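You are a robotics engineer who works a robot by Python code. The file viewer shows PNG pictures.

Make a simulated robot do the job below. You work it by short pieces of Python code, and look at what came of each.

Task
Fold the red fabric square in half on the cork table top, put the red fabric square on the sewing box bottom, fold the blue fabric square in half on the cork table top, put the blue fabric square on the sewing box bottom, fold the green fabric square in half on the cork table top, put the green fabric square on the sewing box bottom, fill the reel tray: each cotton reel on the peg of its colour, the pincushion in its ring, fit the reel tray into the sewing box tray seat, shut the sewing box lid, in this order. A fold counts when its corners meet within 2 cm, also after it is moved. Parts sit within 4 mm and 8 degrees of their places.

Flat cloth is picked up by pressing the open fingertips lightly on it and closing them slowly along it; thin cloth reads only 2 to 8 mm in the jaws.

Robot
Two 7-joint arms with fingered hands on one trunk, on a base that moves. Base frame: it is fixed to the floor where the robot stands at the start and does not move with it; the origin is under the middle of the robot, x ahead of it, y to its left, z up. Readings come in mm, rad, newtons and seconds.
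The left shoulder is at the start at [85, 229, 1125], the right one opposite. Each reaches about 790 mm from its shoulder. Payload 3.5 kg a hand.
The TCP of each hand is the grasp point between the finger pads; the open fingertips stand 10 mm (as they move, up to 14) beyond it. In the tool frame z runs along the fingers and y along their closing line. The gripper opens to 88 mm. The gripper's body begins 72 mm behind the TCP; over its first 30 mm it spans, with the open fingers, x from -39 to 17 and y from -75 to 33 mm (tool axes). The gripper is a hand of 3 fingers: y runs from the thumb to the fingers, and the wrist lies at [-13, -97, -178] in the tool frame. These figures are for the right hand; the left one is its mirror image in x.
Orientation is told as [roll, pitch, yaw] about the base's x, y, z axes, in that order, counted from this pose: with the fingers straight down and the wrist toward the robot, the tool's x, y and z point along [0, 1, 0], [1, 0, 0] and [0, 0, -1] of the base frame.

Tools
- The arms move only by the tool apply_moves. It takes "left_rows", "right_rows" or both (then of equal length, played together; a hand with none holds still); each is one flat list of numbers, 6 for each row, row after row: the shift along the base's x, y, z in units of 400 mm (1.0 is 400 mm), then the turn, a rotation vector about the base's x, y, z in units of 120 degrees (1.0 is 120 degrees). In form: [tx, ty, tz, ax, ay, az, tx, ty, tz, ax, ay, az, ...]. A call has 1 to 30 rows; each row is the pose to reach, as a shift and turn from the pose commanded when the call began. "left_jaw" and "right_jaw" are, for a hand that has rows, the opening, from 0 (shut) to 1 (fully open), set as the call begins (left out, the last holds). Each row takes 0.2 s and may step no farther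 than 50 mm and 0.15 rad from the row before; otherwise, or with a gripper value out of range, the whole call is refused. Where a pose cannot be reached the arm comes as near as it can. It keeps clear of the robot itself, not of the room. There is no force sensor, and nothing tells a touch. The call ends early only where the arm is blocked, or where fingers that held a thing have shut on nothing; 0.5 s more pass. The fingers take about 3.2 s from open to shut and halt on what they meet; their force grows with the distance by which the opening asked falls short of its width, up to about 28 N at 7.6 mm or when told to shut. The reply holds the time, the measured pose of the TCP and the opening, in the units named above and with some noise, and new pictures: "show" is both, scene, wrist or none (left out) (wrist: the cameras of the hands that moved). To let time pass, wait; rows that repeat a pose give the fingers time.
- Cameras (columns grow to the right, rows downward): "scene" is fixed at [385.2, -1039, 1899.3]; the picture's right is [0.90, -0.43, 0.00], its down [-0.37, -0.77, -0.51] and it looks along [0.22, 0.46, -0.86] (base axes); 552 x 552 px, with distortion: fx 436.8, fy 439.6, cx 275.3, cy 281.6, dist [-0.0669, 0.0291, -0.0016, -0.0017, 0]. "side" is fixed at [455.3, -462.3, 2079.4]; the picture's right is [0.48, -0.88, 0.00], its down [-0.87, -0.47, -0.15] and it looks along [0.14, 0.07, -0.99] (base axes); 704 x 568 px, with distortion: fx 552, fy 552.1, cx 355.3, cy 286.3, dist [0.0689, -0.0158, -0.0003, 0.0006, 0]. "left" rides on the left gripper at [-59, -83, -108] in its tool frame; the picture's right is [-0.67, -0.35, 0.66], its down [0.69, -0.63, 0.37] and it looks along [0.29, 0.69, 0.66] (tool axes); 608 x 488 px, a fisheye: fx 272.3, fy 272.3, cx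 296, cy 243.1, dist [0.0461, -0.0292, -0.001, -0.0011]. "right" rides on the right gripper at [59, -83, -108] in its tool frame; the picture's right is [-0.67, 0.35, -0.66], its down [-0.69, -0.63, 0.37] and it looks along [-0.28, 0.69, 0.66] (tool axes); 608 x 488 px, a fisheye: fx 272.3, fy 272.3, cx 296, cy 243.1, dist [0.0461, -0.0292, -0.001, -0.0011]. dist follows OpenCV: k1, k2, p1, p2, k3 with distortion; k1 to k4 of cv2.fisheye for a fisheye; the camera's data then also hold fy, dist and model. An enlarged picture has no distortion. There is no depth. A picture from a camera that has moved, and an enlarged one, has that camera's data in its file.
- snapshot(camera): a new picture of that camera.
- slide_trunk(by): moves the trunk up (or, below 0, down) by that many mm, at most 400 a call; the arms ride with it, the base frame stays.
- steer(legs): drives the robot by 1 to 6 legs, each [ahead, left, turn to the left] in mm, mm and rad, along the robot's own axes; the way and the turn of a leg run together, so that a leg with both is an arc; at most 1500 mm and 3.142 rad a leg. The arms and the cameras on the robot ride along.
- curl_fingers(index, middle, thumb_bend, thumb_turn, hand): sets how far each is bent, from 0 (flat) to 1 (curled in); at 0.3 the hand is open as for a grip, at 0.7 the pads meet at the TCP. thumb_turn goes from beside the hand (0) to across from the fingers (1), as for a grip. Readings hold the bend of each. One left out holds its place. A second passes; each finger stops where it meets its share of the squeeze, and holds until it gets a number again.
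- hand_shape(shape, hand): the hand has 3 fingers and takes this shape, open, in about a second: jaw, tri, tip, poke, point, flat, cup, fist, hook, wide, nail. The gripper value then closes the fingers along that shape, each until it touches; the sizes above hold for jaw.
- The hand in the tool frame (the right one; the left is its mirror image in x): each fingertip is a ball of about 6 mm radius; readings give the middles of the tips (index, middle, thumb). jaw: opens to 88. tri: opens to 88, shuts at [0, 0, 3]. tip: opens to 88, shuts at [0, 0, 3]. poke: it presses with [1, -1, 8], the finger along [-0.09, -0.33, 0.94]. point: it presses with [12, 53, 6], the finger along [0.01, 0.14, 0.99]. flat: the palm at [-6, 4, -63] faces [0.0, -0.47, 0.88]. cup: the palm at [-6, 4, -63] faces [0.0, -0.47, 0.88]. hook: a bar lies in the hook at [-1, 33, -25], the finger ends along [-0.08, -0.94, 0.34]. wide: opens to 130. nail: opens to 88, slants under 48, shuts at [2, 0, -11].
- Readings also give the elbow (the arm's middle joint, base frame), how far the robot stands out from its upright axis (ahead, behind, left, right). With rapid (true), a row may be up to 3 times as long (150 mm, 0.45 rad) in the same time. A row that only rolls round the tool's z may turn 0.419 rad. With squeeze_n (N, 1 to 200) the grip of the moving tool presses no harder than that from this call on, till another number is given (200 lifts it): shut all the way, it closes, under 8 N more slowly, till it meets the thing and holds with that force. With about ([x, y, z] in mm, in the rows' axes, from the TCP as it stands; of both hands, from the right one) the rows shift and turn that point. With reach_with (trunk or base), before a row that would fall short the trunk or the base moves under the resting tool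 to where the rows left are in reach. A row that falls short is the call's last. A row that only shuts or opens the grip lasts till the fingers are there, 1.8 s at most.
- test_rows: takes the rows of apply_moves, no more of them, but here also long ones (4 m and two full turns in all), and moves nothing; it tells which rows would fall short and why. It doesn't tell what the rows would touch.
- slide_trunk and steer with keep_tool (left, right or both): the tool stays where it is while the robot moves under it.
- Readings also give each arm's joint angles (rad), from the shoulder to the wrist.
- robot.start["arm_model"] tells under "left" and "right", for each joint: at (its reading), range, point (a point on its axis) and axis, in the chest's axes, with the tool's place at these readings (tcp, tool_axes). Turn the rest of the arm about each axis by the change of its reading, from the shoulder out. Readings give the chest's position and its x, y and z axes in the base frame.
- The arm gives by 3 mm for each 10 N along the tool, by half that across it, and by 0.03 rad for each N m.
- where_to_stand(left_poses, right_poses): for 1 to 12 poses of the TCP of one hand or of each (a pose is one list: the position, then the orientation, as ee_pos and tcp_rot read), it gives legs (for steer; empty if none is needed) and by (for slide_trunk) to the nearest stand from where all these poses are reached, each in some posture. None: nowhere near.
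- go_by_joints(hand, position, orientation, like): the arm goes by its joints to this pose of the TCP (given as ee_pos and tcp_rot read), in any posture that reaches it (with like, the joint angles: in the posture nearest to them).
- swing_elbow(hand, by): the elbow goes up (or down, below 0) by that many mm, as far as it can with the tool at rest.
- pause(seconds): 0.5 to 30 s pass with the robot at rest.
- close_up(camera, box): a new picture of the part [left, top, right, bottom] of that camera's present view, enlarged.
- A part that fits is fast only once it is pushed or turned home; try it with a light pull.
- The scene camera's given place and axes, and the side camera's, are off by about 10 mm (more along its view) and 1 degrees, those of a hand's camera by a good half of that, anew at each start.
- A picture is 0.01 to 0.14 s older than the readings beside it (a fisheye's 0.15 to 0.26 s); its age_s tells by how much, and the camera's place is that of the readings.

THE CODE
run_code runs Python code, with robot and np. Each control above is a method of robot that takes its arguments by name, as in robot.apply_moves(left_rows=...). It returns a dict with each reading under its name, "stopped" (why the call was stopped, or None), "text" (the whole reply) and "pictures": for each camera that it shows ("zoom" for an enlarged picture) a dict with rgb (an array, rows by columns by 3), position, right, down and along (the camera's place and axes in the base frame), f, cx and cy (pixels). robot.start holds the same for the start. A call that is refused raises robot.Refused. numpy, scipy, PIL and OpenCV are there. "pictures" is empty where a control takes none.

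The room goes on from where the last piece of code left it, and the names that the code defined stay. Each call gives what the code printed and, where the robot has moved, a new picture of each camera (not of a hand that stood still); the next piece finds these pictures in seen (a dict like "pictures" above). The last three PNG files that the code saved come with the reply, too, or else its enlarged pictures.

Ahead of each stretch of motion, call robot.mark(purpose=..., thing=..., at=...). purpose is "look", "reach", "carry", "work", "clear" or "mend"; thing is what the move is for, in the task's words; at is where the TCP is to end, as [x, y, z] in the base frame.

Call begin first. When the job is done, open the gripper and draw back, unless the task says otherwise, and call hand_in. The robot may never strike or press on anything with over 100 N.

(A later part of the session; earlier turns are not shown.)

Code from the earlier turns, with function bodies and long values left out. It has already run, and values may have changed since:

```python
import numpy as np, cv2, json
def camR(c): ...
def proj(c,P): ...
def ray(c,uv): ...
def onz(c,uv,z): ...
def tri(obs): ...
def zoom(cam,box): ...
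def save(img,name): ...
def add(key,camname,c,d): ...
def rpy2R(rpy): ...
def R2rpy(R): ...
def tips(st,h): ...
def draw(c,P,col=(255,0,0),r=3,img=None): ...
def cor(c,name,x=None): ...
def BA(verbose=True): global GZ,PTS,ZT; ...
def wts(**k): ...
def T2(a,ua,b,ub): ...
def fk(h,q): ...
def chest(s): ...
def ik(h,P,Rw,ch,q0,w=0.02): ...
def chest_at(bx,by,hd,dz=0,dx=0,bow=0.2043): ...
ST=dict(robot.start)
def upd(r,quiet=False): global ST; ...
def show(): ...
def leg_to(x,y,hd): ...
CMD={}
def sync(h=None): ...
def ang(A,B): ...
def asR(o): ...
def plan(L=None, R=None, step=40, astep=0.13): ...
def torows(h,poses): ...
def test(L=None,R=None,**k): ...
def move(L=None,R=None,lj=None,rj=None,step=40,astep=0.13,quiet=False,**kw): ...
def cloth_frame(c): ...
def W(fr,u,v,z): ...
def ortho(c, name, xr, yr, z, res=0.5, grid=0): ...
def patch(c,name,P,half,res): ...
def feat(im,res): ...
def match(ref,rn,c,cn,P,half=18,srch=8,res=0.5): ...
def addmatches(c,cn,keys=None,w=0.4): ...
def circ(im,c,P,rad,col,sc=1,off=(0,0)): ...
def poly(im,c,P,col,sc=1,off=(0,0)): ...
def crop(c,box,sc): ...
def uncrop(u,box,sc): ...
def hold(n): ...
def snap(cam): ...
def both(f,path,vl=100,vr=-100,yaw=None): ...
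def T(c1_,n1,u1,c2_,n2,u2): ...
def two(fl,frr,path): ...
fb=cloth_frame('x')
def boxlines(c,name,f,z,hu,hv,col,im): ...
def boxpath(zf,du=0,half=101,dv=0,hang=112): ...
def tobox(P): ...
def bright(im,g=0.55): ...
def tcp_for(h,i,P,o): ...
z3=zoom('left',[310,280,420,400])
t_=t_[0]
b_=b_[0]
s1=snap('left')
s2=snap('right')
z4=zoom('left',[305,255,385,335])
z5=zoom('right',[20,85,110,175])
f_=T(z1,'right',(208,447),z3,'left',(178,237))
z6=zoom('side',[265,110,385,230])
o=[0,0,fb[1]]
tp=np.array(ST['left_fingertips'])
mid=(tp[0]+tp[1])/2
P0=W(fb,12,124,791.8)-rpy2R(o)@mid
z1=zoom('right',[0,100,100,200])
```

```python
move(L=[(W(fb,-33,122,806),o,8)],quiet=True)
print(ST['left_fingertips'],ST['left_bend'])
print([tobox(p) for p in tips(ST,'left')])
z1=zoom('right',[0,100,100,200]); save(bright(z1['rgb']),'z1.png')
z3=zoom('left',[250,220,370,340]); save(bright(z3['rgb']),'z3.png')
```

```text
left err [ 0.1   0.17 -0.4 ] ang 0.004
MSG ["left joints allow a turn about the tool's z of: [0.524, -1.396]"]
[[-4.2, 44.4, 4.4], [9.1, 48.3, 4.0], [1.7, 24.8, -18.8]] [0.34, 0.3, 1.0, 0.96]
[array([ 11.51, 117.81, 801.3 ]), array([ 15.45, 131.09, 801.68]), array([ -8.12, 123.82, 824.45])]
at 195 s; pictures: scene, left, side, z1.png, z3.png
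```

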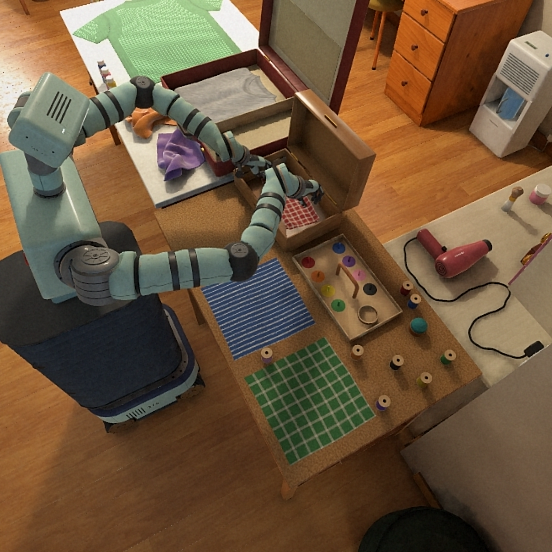

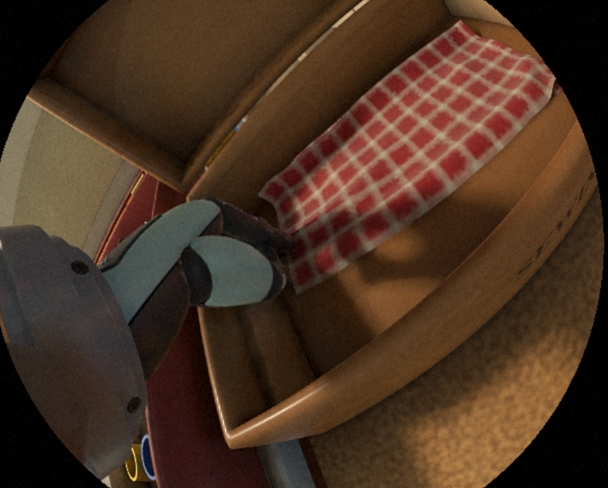

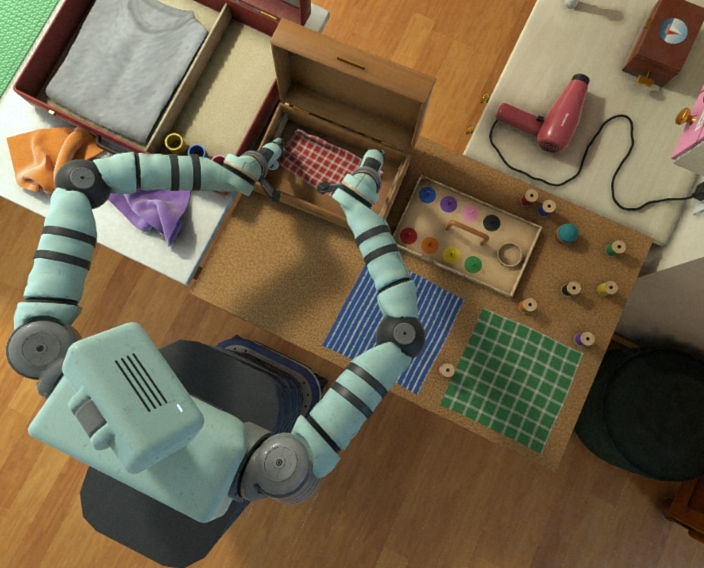

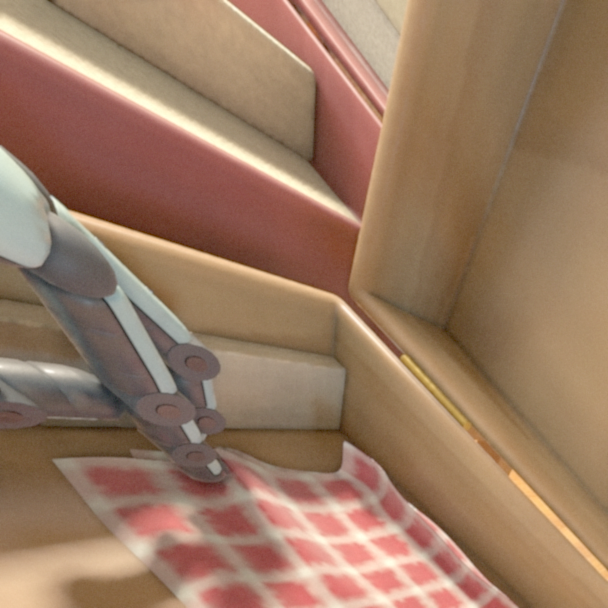

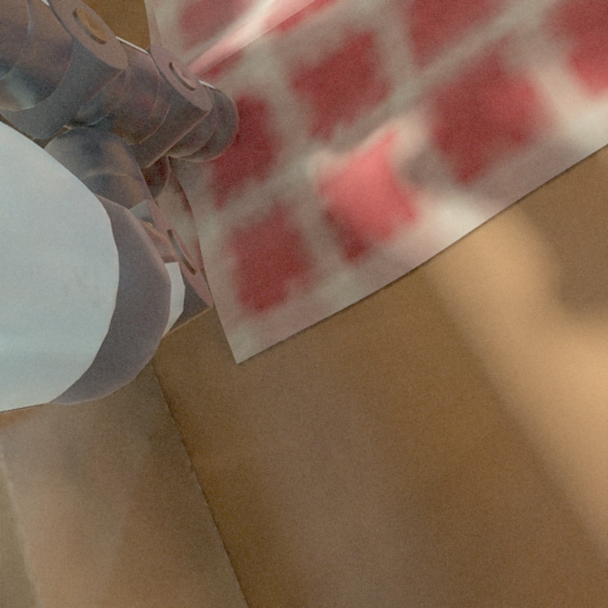

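```python
move(L=[(W(fb,-33,120,794.5),o,3)],quiet=True)
print(ST['left_fingertips'],ST['left_bend'])
print([tobox(p) for p in tips(ST,'left')])
z1=zoom('right',[0,100,100,200]); save(bright(z1['rgb']),'z1.png')
z3=zoom('left',[250,220,370,340]); save(bright(z3['rgb']),'z3.png')
```

```text
left err [-0.8   0.36  1.2 ] ang 0.008
MSG ["left joints allow a turn about the tool's z of: [0.524, -1.396]"]
[[-4.8, 43.8, 3.9], [8.3, 50.0, 3.1], [4.5, 18.7, -14.2]] [0.34, 0.3, 1.0, 0.96]
[array([ 10.05, 115.49, 792.12]), array([ 16.29, 128.57, 792.93]), array([-15.15, 124.91, 810.02])]
at 196 s; pictures: scene, left, side, z1.png, z3.png
```

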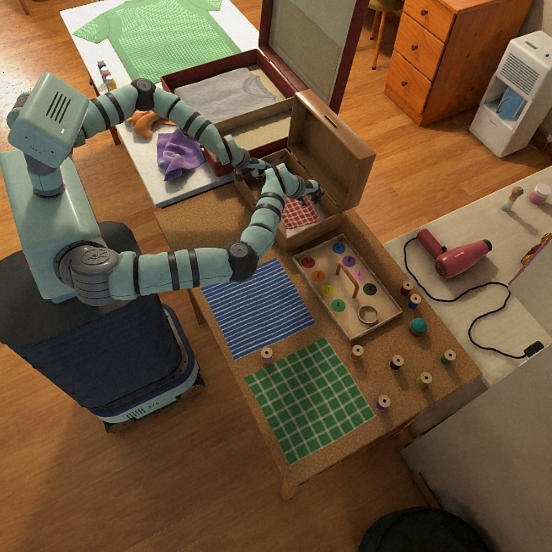

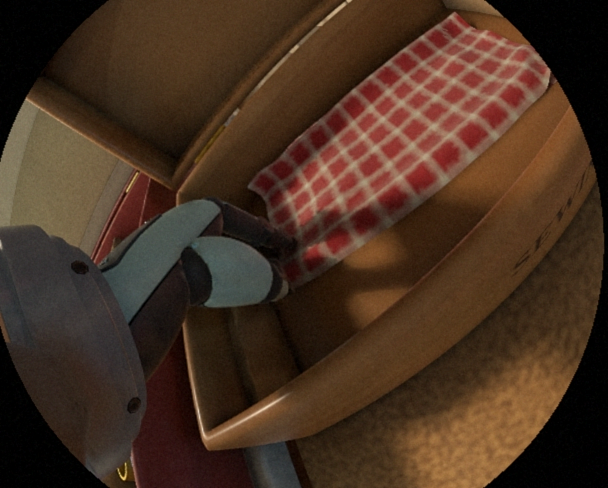

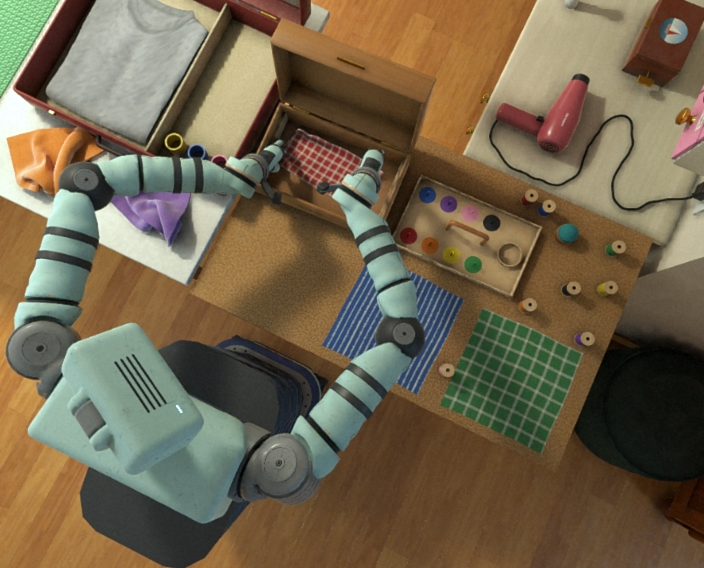

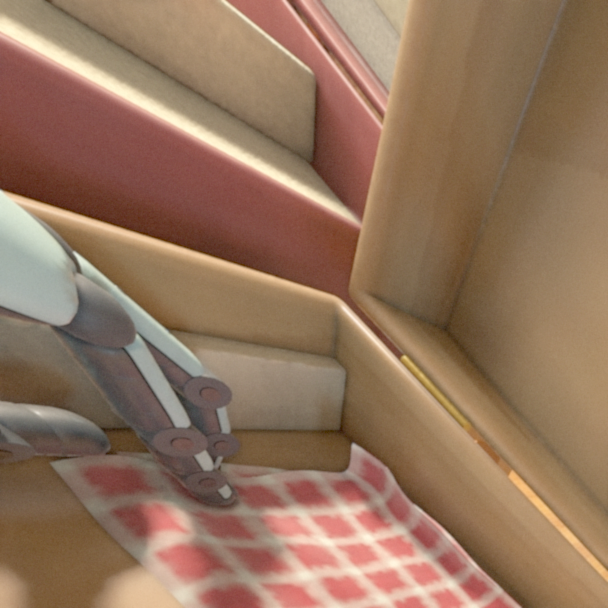

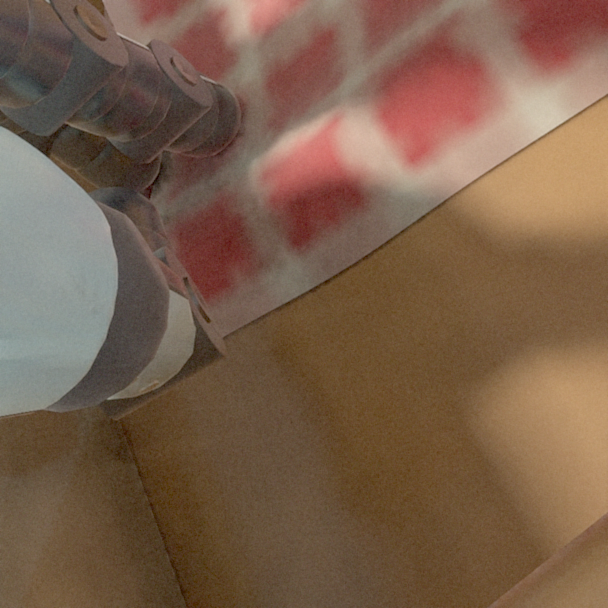

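```python
move(L=[(W(fb,-11,121,794.3),o,2.5)],quiet=True)
print([tobox(p) for p in tips(ST,'left')])
z0=zoom('right',[0,100,100,200]); save(bright(z0['rgb']),'z0.png')
robot.mark(purpose='clear',thing='red fabric square',at=list(map(float,W(fb,-5,105,880))))
move(L=[(W(fb,-11,121,810),o,8),(W(fb,-5,105,880),[0,-.1,fb[1]],22)],lj=0.78,quiet=True)
z1=zoom('right',[0,100,100,200]); save(bright(z1['rgb']),'z1.png')
z3=zoom('left',[290,250,410,370]); save(bright(z3['rgb']),'z3.png')
```

```text
left err [0.31 0.19 1.1 ] ang 0.010
MSG ["left joints allow a turn about the tool's z of: [0.524, -1.222]"]
[array([ 38.11, 115.19, 794.34]), array([ 39.38, 129.29, 792.75]), array([ 17.43, 121.16, 817.25])]
left err [-0.15 -0.09 -0.5 ] ang 0.005
MSG ["left joints allow a turn about the tool's z of: [1.571, -1.396]"]
at 200 s; pictures: scene, left, side, z0.png, z1.png, z3.png
```

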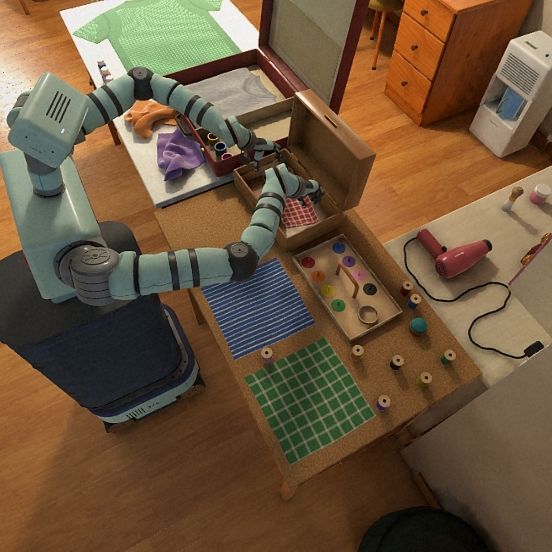

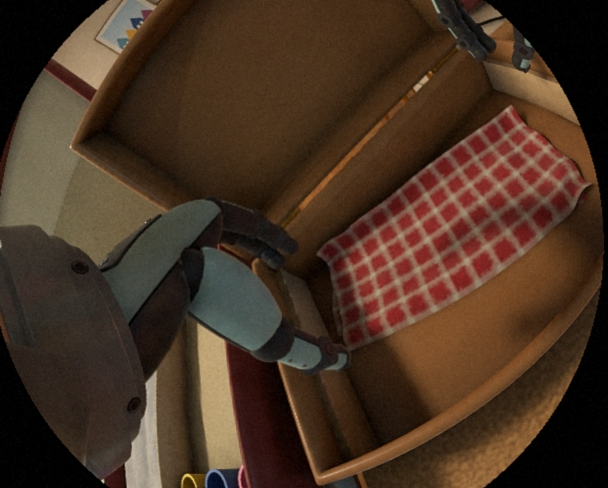

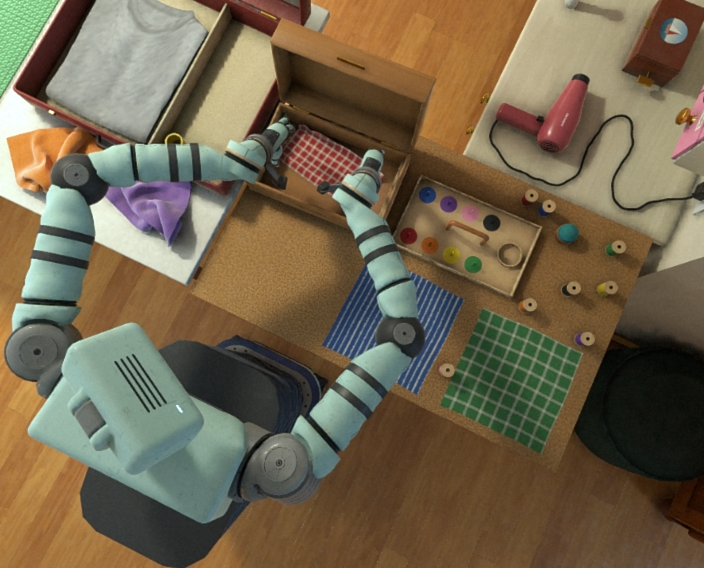

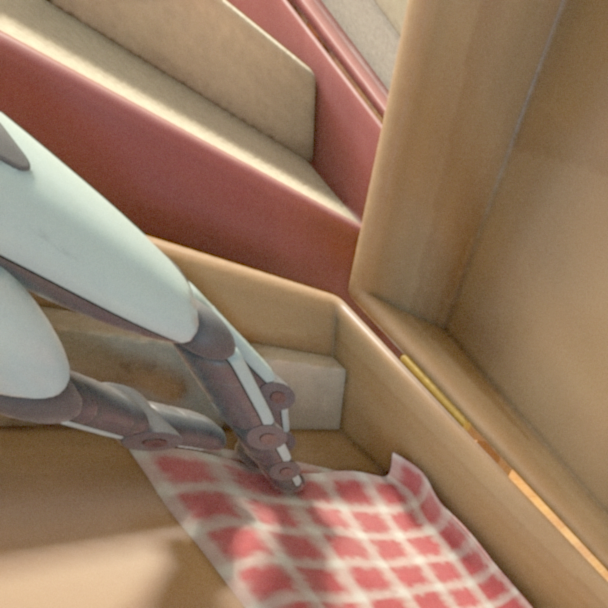

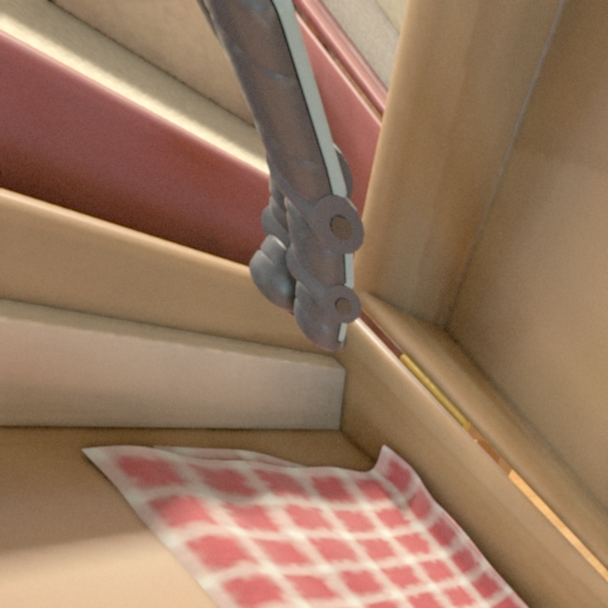

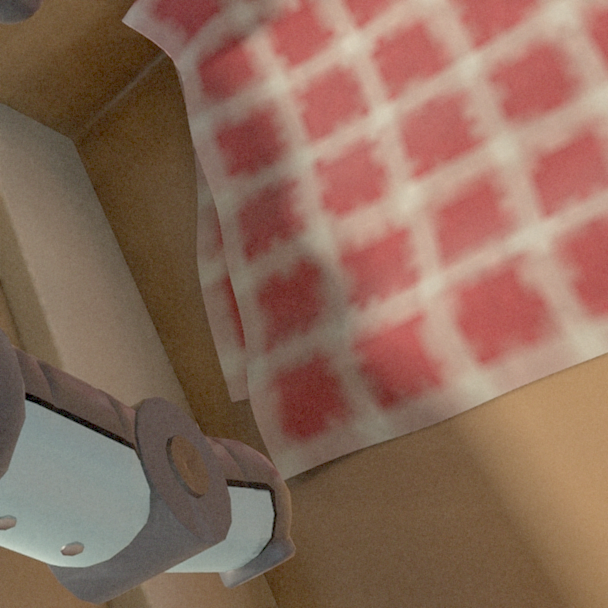

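```python
t_=T(z1,'right',(82,449),z3,'left',(274,484)); b_=T(z1,'right',(152,447),z3,'left',(231,401))
print(t_,b_); t_=t_[0]; b_=b_[0]
print(tobox(t_),tobox(b_),np.linalg.norm(t_-b_))
for zz in (784,786,788):
    p=onz(cor(z3,'left'),[(274,484),(231,401)],zz); print(zz,tobox(p[0]),tobox(p[1]),np.linalg.norm(p[0]-p[1]))
f_=T(z1,'right',(385,446),z3,'left',(122,20)); print(f_,tobox(f_[0]))
f_=T(z1,'right',(370,470),z3,'left',(176,62)); print(f_,tobox(f_[0]))
z6=zoom('side',[275,110,375,210]); save(bright(z6['rgb']),'z6.png')
z7=zoom('scene',[255,165,345,255]); save(bright(z7['rgb']),'z7.png')
s2=snap('right');s1=snap('left')
z8=zoom('right',[130,240,290,420]); save(bright(z8['rgb']),'z8.png')
```

```text
(array([813.63, -38.75, 784.51]), array([0.08, 0.08])) (array([831.7 , -36.01, 783.89]), array([0.16, 0.16]))
[ -4.07 141.75 784.51] [ 14.18 142.68 783.89] 18.28494001595199
784 [ -3.92 141.97 784.  ] [ 14.3  142.69 784.  ] 18.233894987157868
786 [ -4.9 141.  786. ] [ 13.14 141.71 786.  ] 18.053442708798272
788 [ -5.88 140.02 788.  ] [ 11.98 140.73 788.  ] 17.87299043043879
(array([903.97, -58.5 , 812.83]), array([0.32, 0.32])) [ 83.87 113.15 812.83]
(array([897.86, -59.62, 797.25]), array([0.34, 0.34])) [ 77.67 112.64 797.25]
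at 200 s; pictures: z6.png, z7.png, z8.png
```

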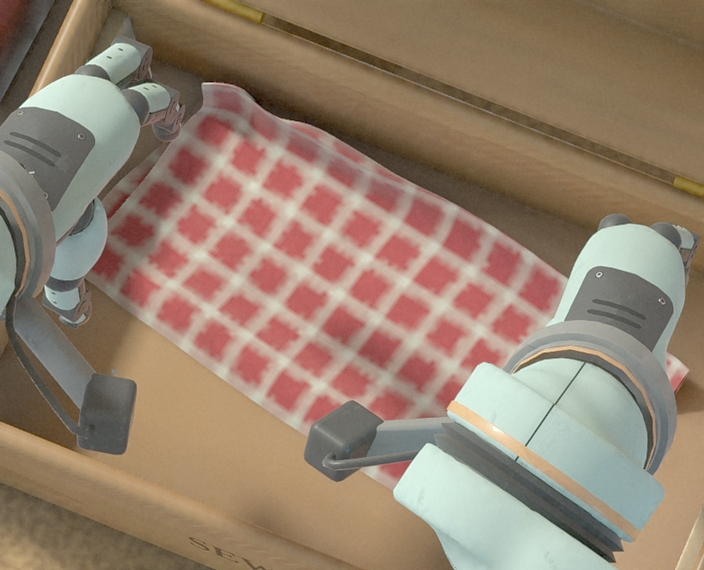

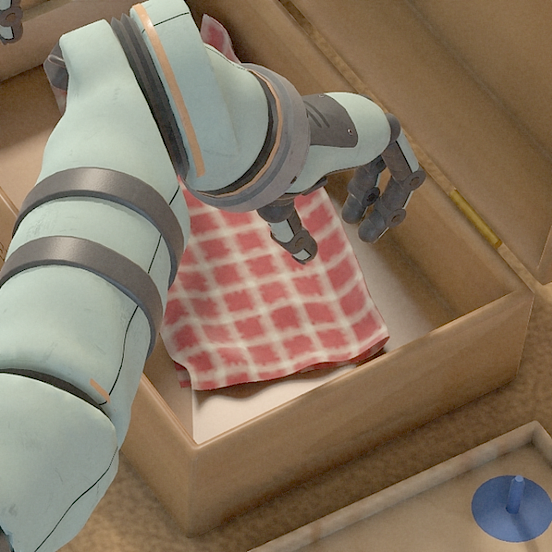

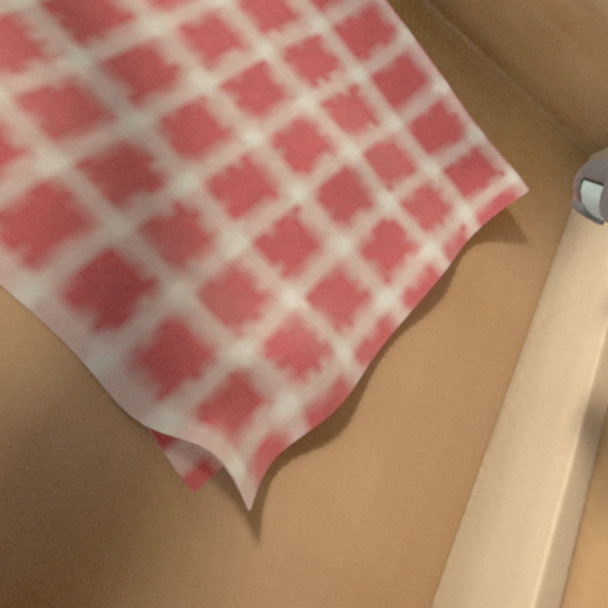

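```python
z8=zoom('right',[150,350,230,430]); save(bright(z8['rgb']),'z8.png')
z7=zoom('scene',[272,205,322,240]); save(bright(z7['rgb']),'z7.png')
z9=zoom('left',[545,150,607,230]); save(bright(z9['rgb']),'z9.png')
```

```text
at 200 s; pictures: z8.png, z7.png, z9.png
```

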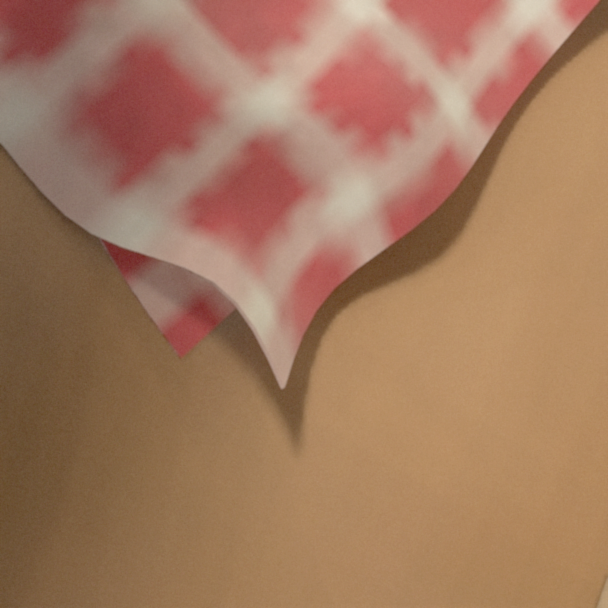

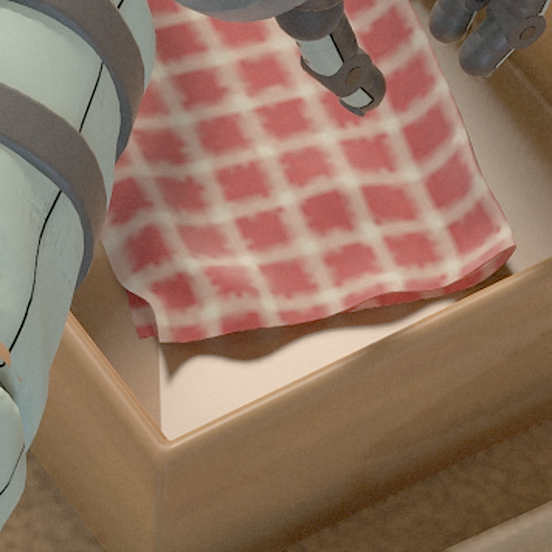

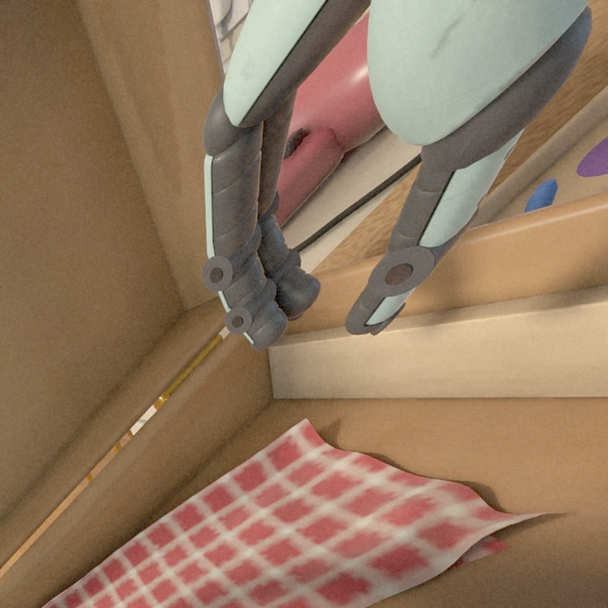

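```python
print(ST['left_fingertips'],ST['left_opening'])
o=[0,.13,fb[1]]
tp=np.array(ST['left_fingertips']); mid=(tp[0]+tp[1])/2
P0=W(fb,45,112,791.8)-rpy2R(o)@mid; print(tobox(P0))
robot.mark(purpose='mend',thing='red fabric square',at=list(map(float,P0)))
move(L=[(P0+[0,0,20],o,22),(P0+[0,0,4],o,8),(P0,o,2.5)],quiet=True)
print([tobox(p) for p in tips(ST,'left')])
```

```text
[[-5.0, 40.0, 4.7], [9.2, 40.3, 2.9], [0.6, -41.4, 3.4]] 68.6
[  5.68 109.9  800.77]
left err [-0.09  0.18  1.03] ang 0.005
MSG ["left joints allow a turn about the tool's z of: [1.047, -0.698]"]
[array([ 44.64, 104.88, 791.99]), array([ 45.25, 119.08, 793.74]), array([-35.88, 110.9 , 803.75])]
at 202 s; pictures: scene, left, side
```

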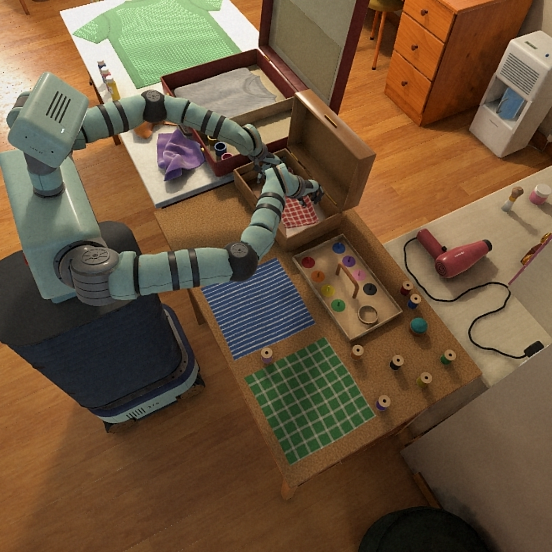

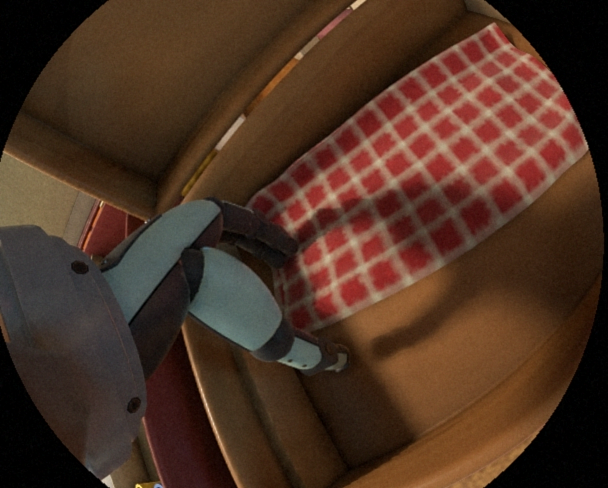

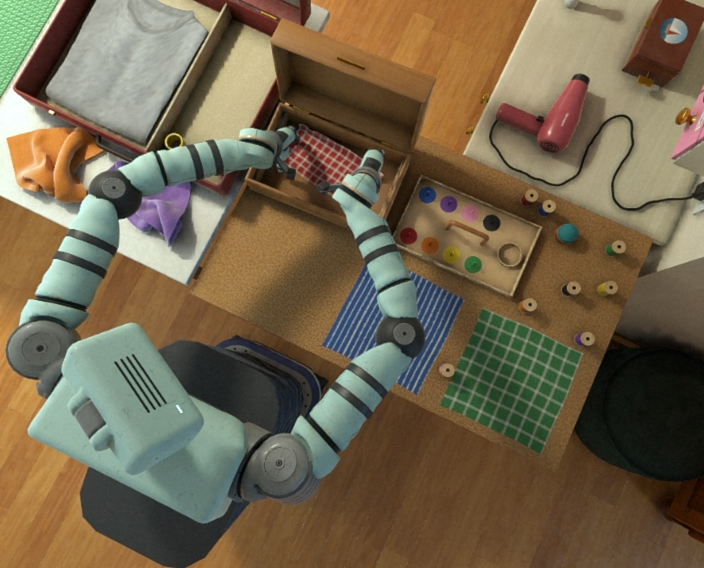

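```python
d=W(fb,-42,-2,0)-W(fb,0,0,0)
P1=P0+d
move(L=[(P1,o,5),(P1+[0,0,18],o,9),(W(fb,10,101,870),[0,-.15,fb[1]],20)],quiet=True)
z1=zoom('right',[0,100,100,200]); save(bright(z1['rgb']),'z1.png')
z3=zoom('left',[300,270,480,450]); save(bright(z3['rgb']),'z3.png')
z6=zoom('side',[270,115,370,215]); save(bright(z6['rgb']),'z6.png')
```

```text
left err [-0.07  0.71 -0.2 ] ang 0.003
MSG ["left joints allow a turn about the tool's z of: [0.524, -1.222]"]
at 206 s; pictures: scene, left, side, z1.png, z3.png, z6.png
```

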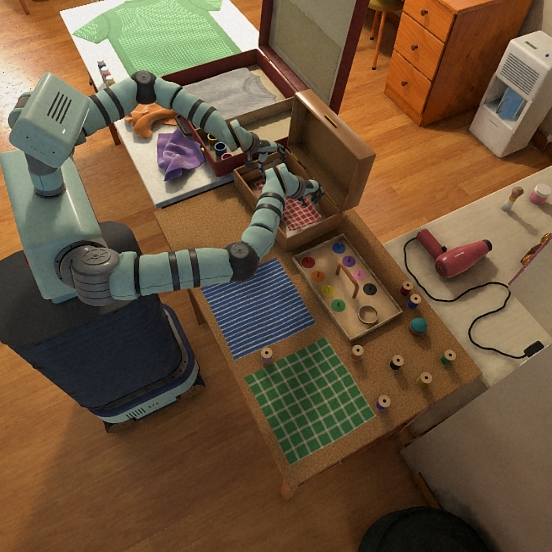

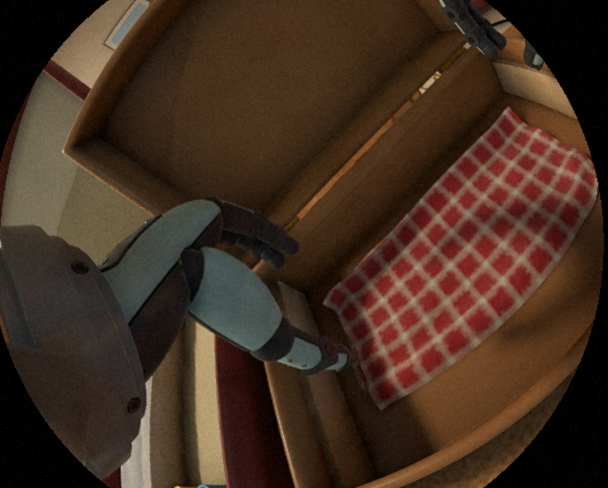

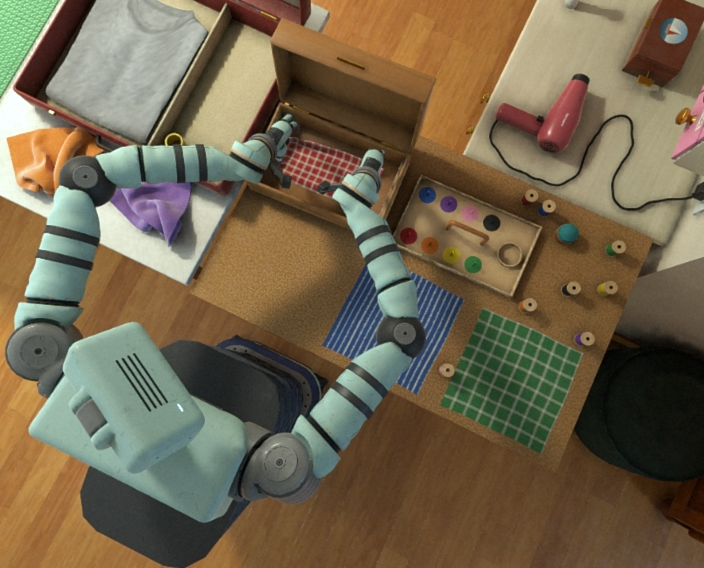

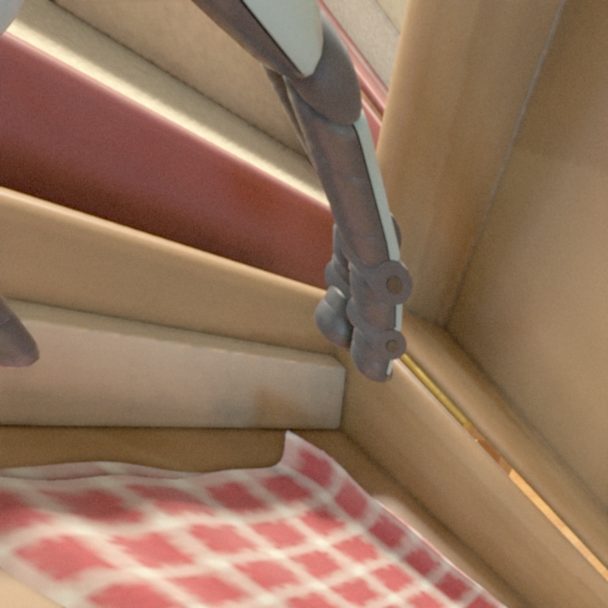

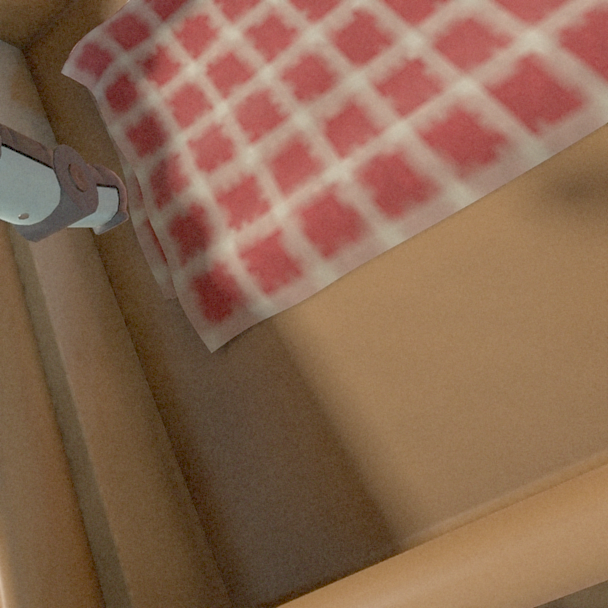

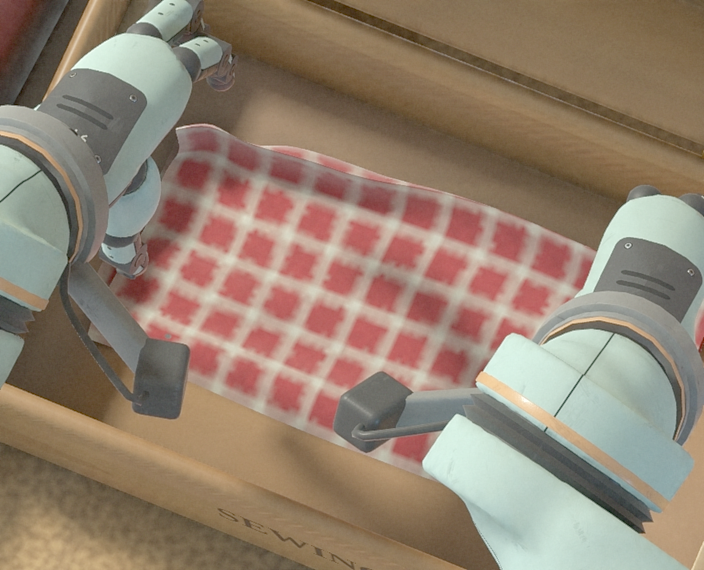

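```python
f_=tri([(cor(z1,'right'),(288,431)),(cor(z3,'left'),(61,72)),(cor(z6,'side'),(176,128))]); print(f_,tobox(f_[0]))
f_=tri([(cor(z1,'right'),(288,431)),(cor(z3,'left'),(61,72))]); print(f_,tobox(f_[0]))
f_=tri([(cor(z1,'right'),(281,465)),(cor(z3,'left'),(93,90))]); print(f_,tobox(f_[0]))
p=onz(cor(z3,'left'),[(212,353),(166,298)],784.3); print(tobox(p[0]),tobox(p[1]),np.linalg.norm(p[0]-p[1]))
z8=zoom('right',[150,250,300,420]); save(bright(z8['rgb']),'z8.png')
z9=zoom('left',[470,60,590,190]); save(bright(z9['rgb']),'z9.png')
z7=zoom('scene',[272,195,332,245]); save(bright(z7['rgb']),'z7.png')
```

```text
(array([864.08, -53.73, 813.54]), array([0.36, 0.27, 0.23])) [ 44.64 121.84 813.54]
(array([864.15, -53.82, 813.56]), array([0.3, 0.3])) [ 44.71 121.75 813.56]
(array([861.07, -55.23, 795.79]), array([0.42, 0.42])) [ 41.5  120.65 795.79]
[-46.42 127.71 784.3 ] [-28.33 134.16 784.3 ] 19.20687398479025
at 206 s; pictures: z8.png, z9.png, z7.png
```

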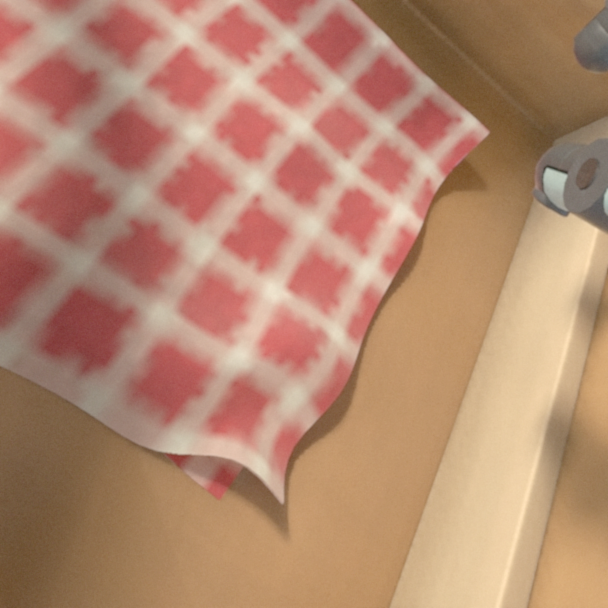

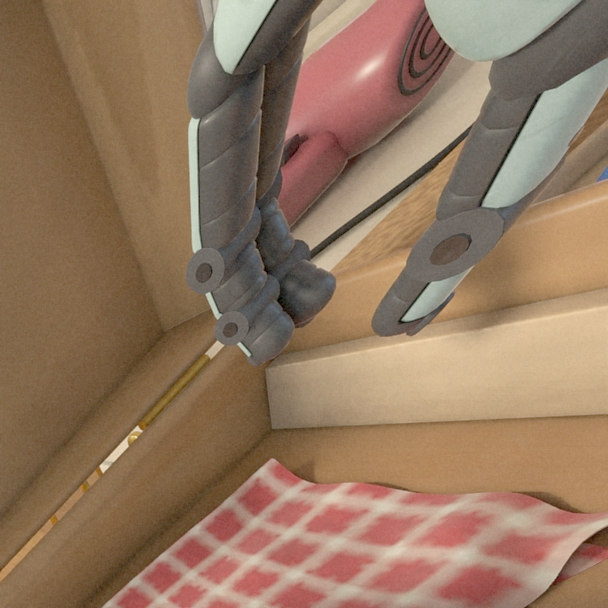

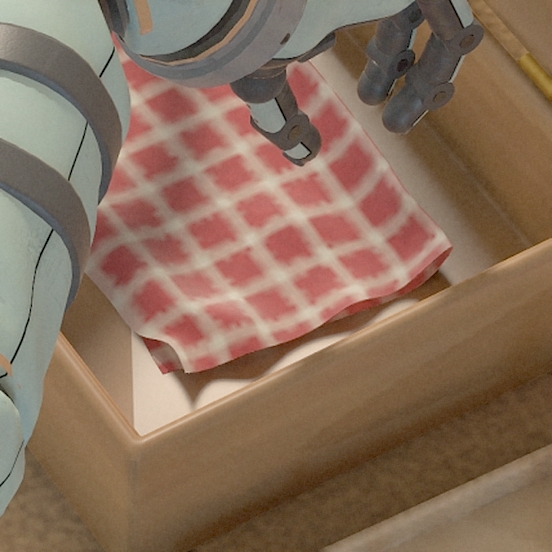

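```python
f_=tri([(cor(z8,'right'),(489,131)),(cor(z9,'left'),(274,458)),(cor(z7,'scene'),(451,248))]); print(f_,tobox(f_[0])); FRc=f_[0]
f_=tri([(cor(z8,'right'),(282,504)),(cor(z7,'scene'),(184,373))]); print(f_,tobox(f_[0]),np.linalg.norm(f_[0]-FRc))
f_=tri([(cor(z8,'right'),(220,501)),(cor(z7,'scene'),(163,372))]); print(f_,tobox(f_[0]),np.linalg.norm(f_[0]-FRc))
st=robot.start['pictures'] if 'pictures' in robot.start else None
print(st.keys() if st else robot.start.keys())
cr=cloth_frame('r'); print(cr)
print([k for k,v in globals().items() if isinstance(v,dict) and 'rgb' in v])
```

```text
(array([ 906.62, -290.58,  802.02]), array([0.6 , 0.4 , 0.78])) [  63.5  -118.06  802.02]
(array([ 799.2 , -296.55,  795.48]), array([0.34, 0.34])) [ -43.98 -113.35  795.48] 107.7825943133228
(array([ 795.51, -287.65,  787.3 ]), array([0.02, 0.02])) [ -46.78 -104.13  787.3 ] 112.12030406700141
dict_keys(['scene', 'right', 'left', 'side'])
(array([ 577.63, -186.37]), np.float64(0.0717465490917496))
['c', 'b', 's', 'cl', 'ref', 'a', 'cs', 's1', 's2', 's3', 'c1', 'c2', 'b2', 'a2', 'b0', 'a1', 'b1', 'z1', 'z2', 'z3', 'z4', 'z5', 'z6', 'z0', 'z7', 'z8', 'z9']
at 206 s; pictures: none, as the robot has not moved
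```

```python
o=[0,.1,fb[1]]
def ftp(u,v,z): return W(fb,u,v,z)-rpy2R(o)@mid
robot.mark(purpose='mend',thing='red fabric square',at=list(map(float,ftp(71,108,796))))
move(L=[(ftp(38,108,830),o,16),(ftp(42,108,817),o,6),(ftp(53,108,814),o,5),(ftp(64,108,807),o,5),(ftp(71,108,796),o,5)],quiet=True)
print([tobox(p) for p in tips(ST,'left')])
z1=zoom('right',[0,100,100,200]); save(bright(z1['rgb']),'z1.png')
z3=zoom('left',[270,220,450,440]); save(bright(z3['rgb']),'z3.png')
z6=zoom('side',[270,115,370,215]); save(bright(z6['rgb']),'z6.png')
```

```text
left err [ 0.09 -0.29 -0.59] ang 0.002
MSG ["left joints allow a turn about the tool's z of: [0.698, -0.524]"]
[array([ 70.8 , 100.55, 794.49]), array([ 71.3 , 114.75, 796.25]), array([-10.04, 106.25, 803.99])]
at 209 s; pictures: scene, left, side, z1.png, z3.png, z6.png
```

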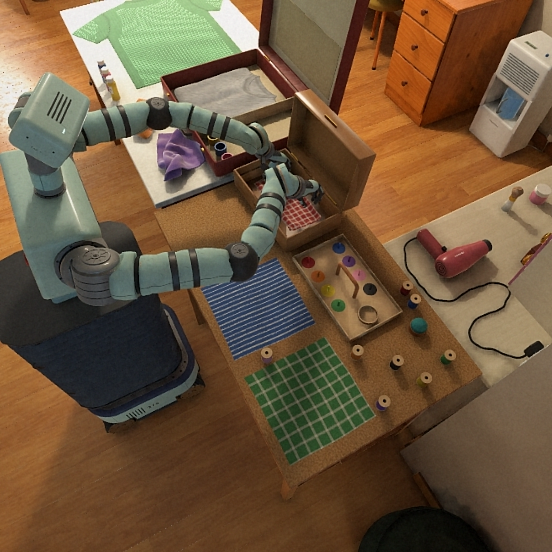

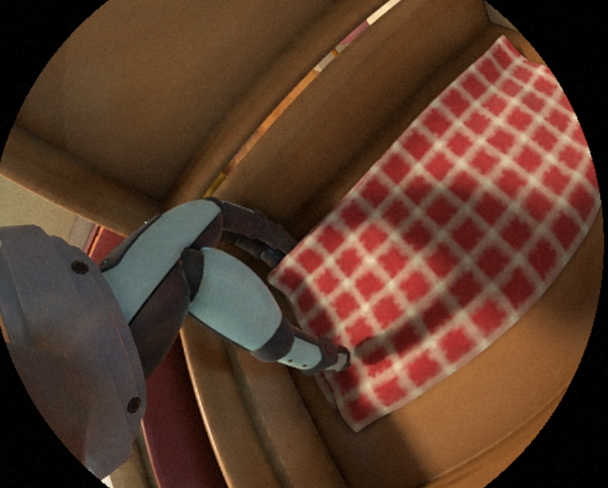

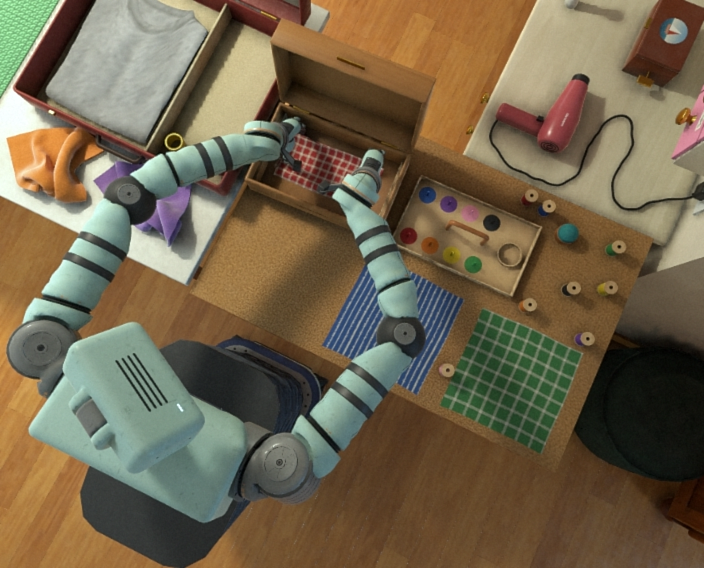

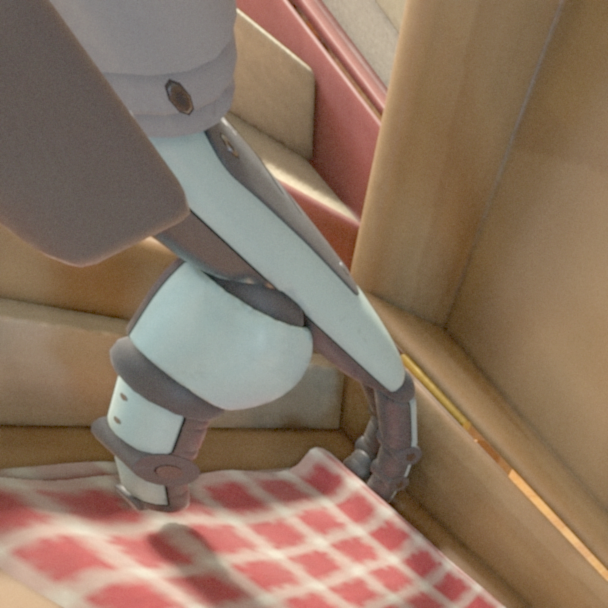

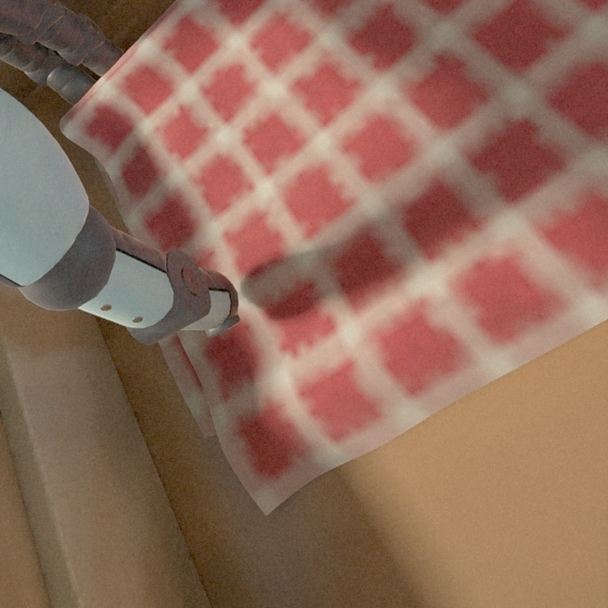

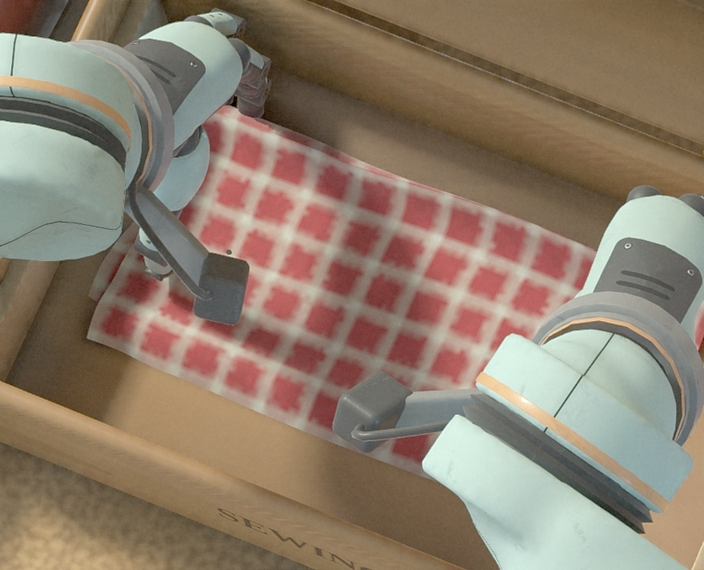

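```python
robot.mark(purpose='mend',thing='red fabric square',at=list(map(float,W(fb,50,103,838))))
y=fb[1]
move(L=[(CMD['left'][0]+[0,0,30],None,10)],quiet=True)
move(L=[(W(fb,46,103,842),[0,-.18,y],10)],R=[(W(fb,54,-100,840),[0,-.22,y],12)],lj=.38,rj=.38,quiet=True)
z1=zoom('right',[0,100,100,200]); save(bright(z1['rgb']),'z1.png')
z3=zoom('left',[280,260,460,480]); save(bright(z3['rgb']),'z3.png')
z8=zoom('right',[150,260,330,480]); save(bright(z8['rgb']),'z8.png')
```

```text
left err [0.29 0.31 0.21] ang 0.001
MSG ["left joints allow a turn about the tool's z of: [0.698, -0.524]"]
left err [-0.2   0.05 -0.4 ] ang 0.003
right err [ 0.92  0.15 -0.1 ] ang 0.006
MSG ["left joints allow a turn about the tool's z of: [0.349, -0.873]", "right joints allow a turn about the tool's z of: [0.873, -0.349]"]
at 212 s; pictures: scene, right, left, side, z1.png, z3.png, z8.png
```

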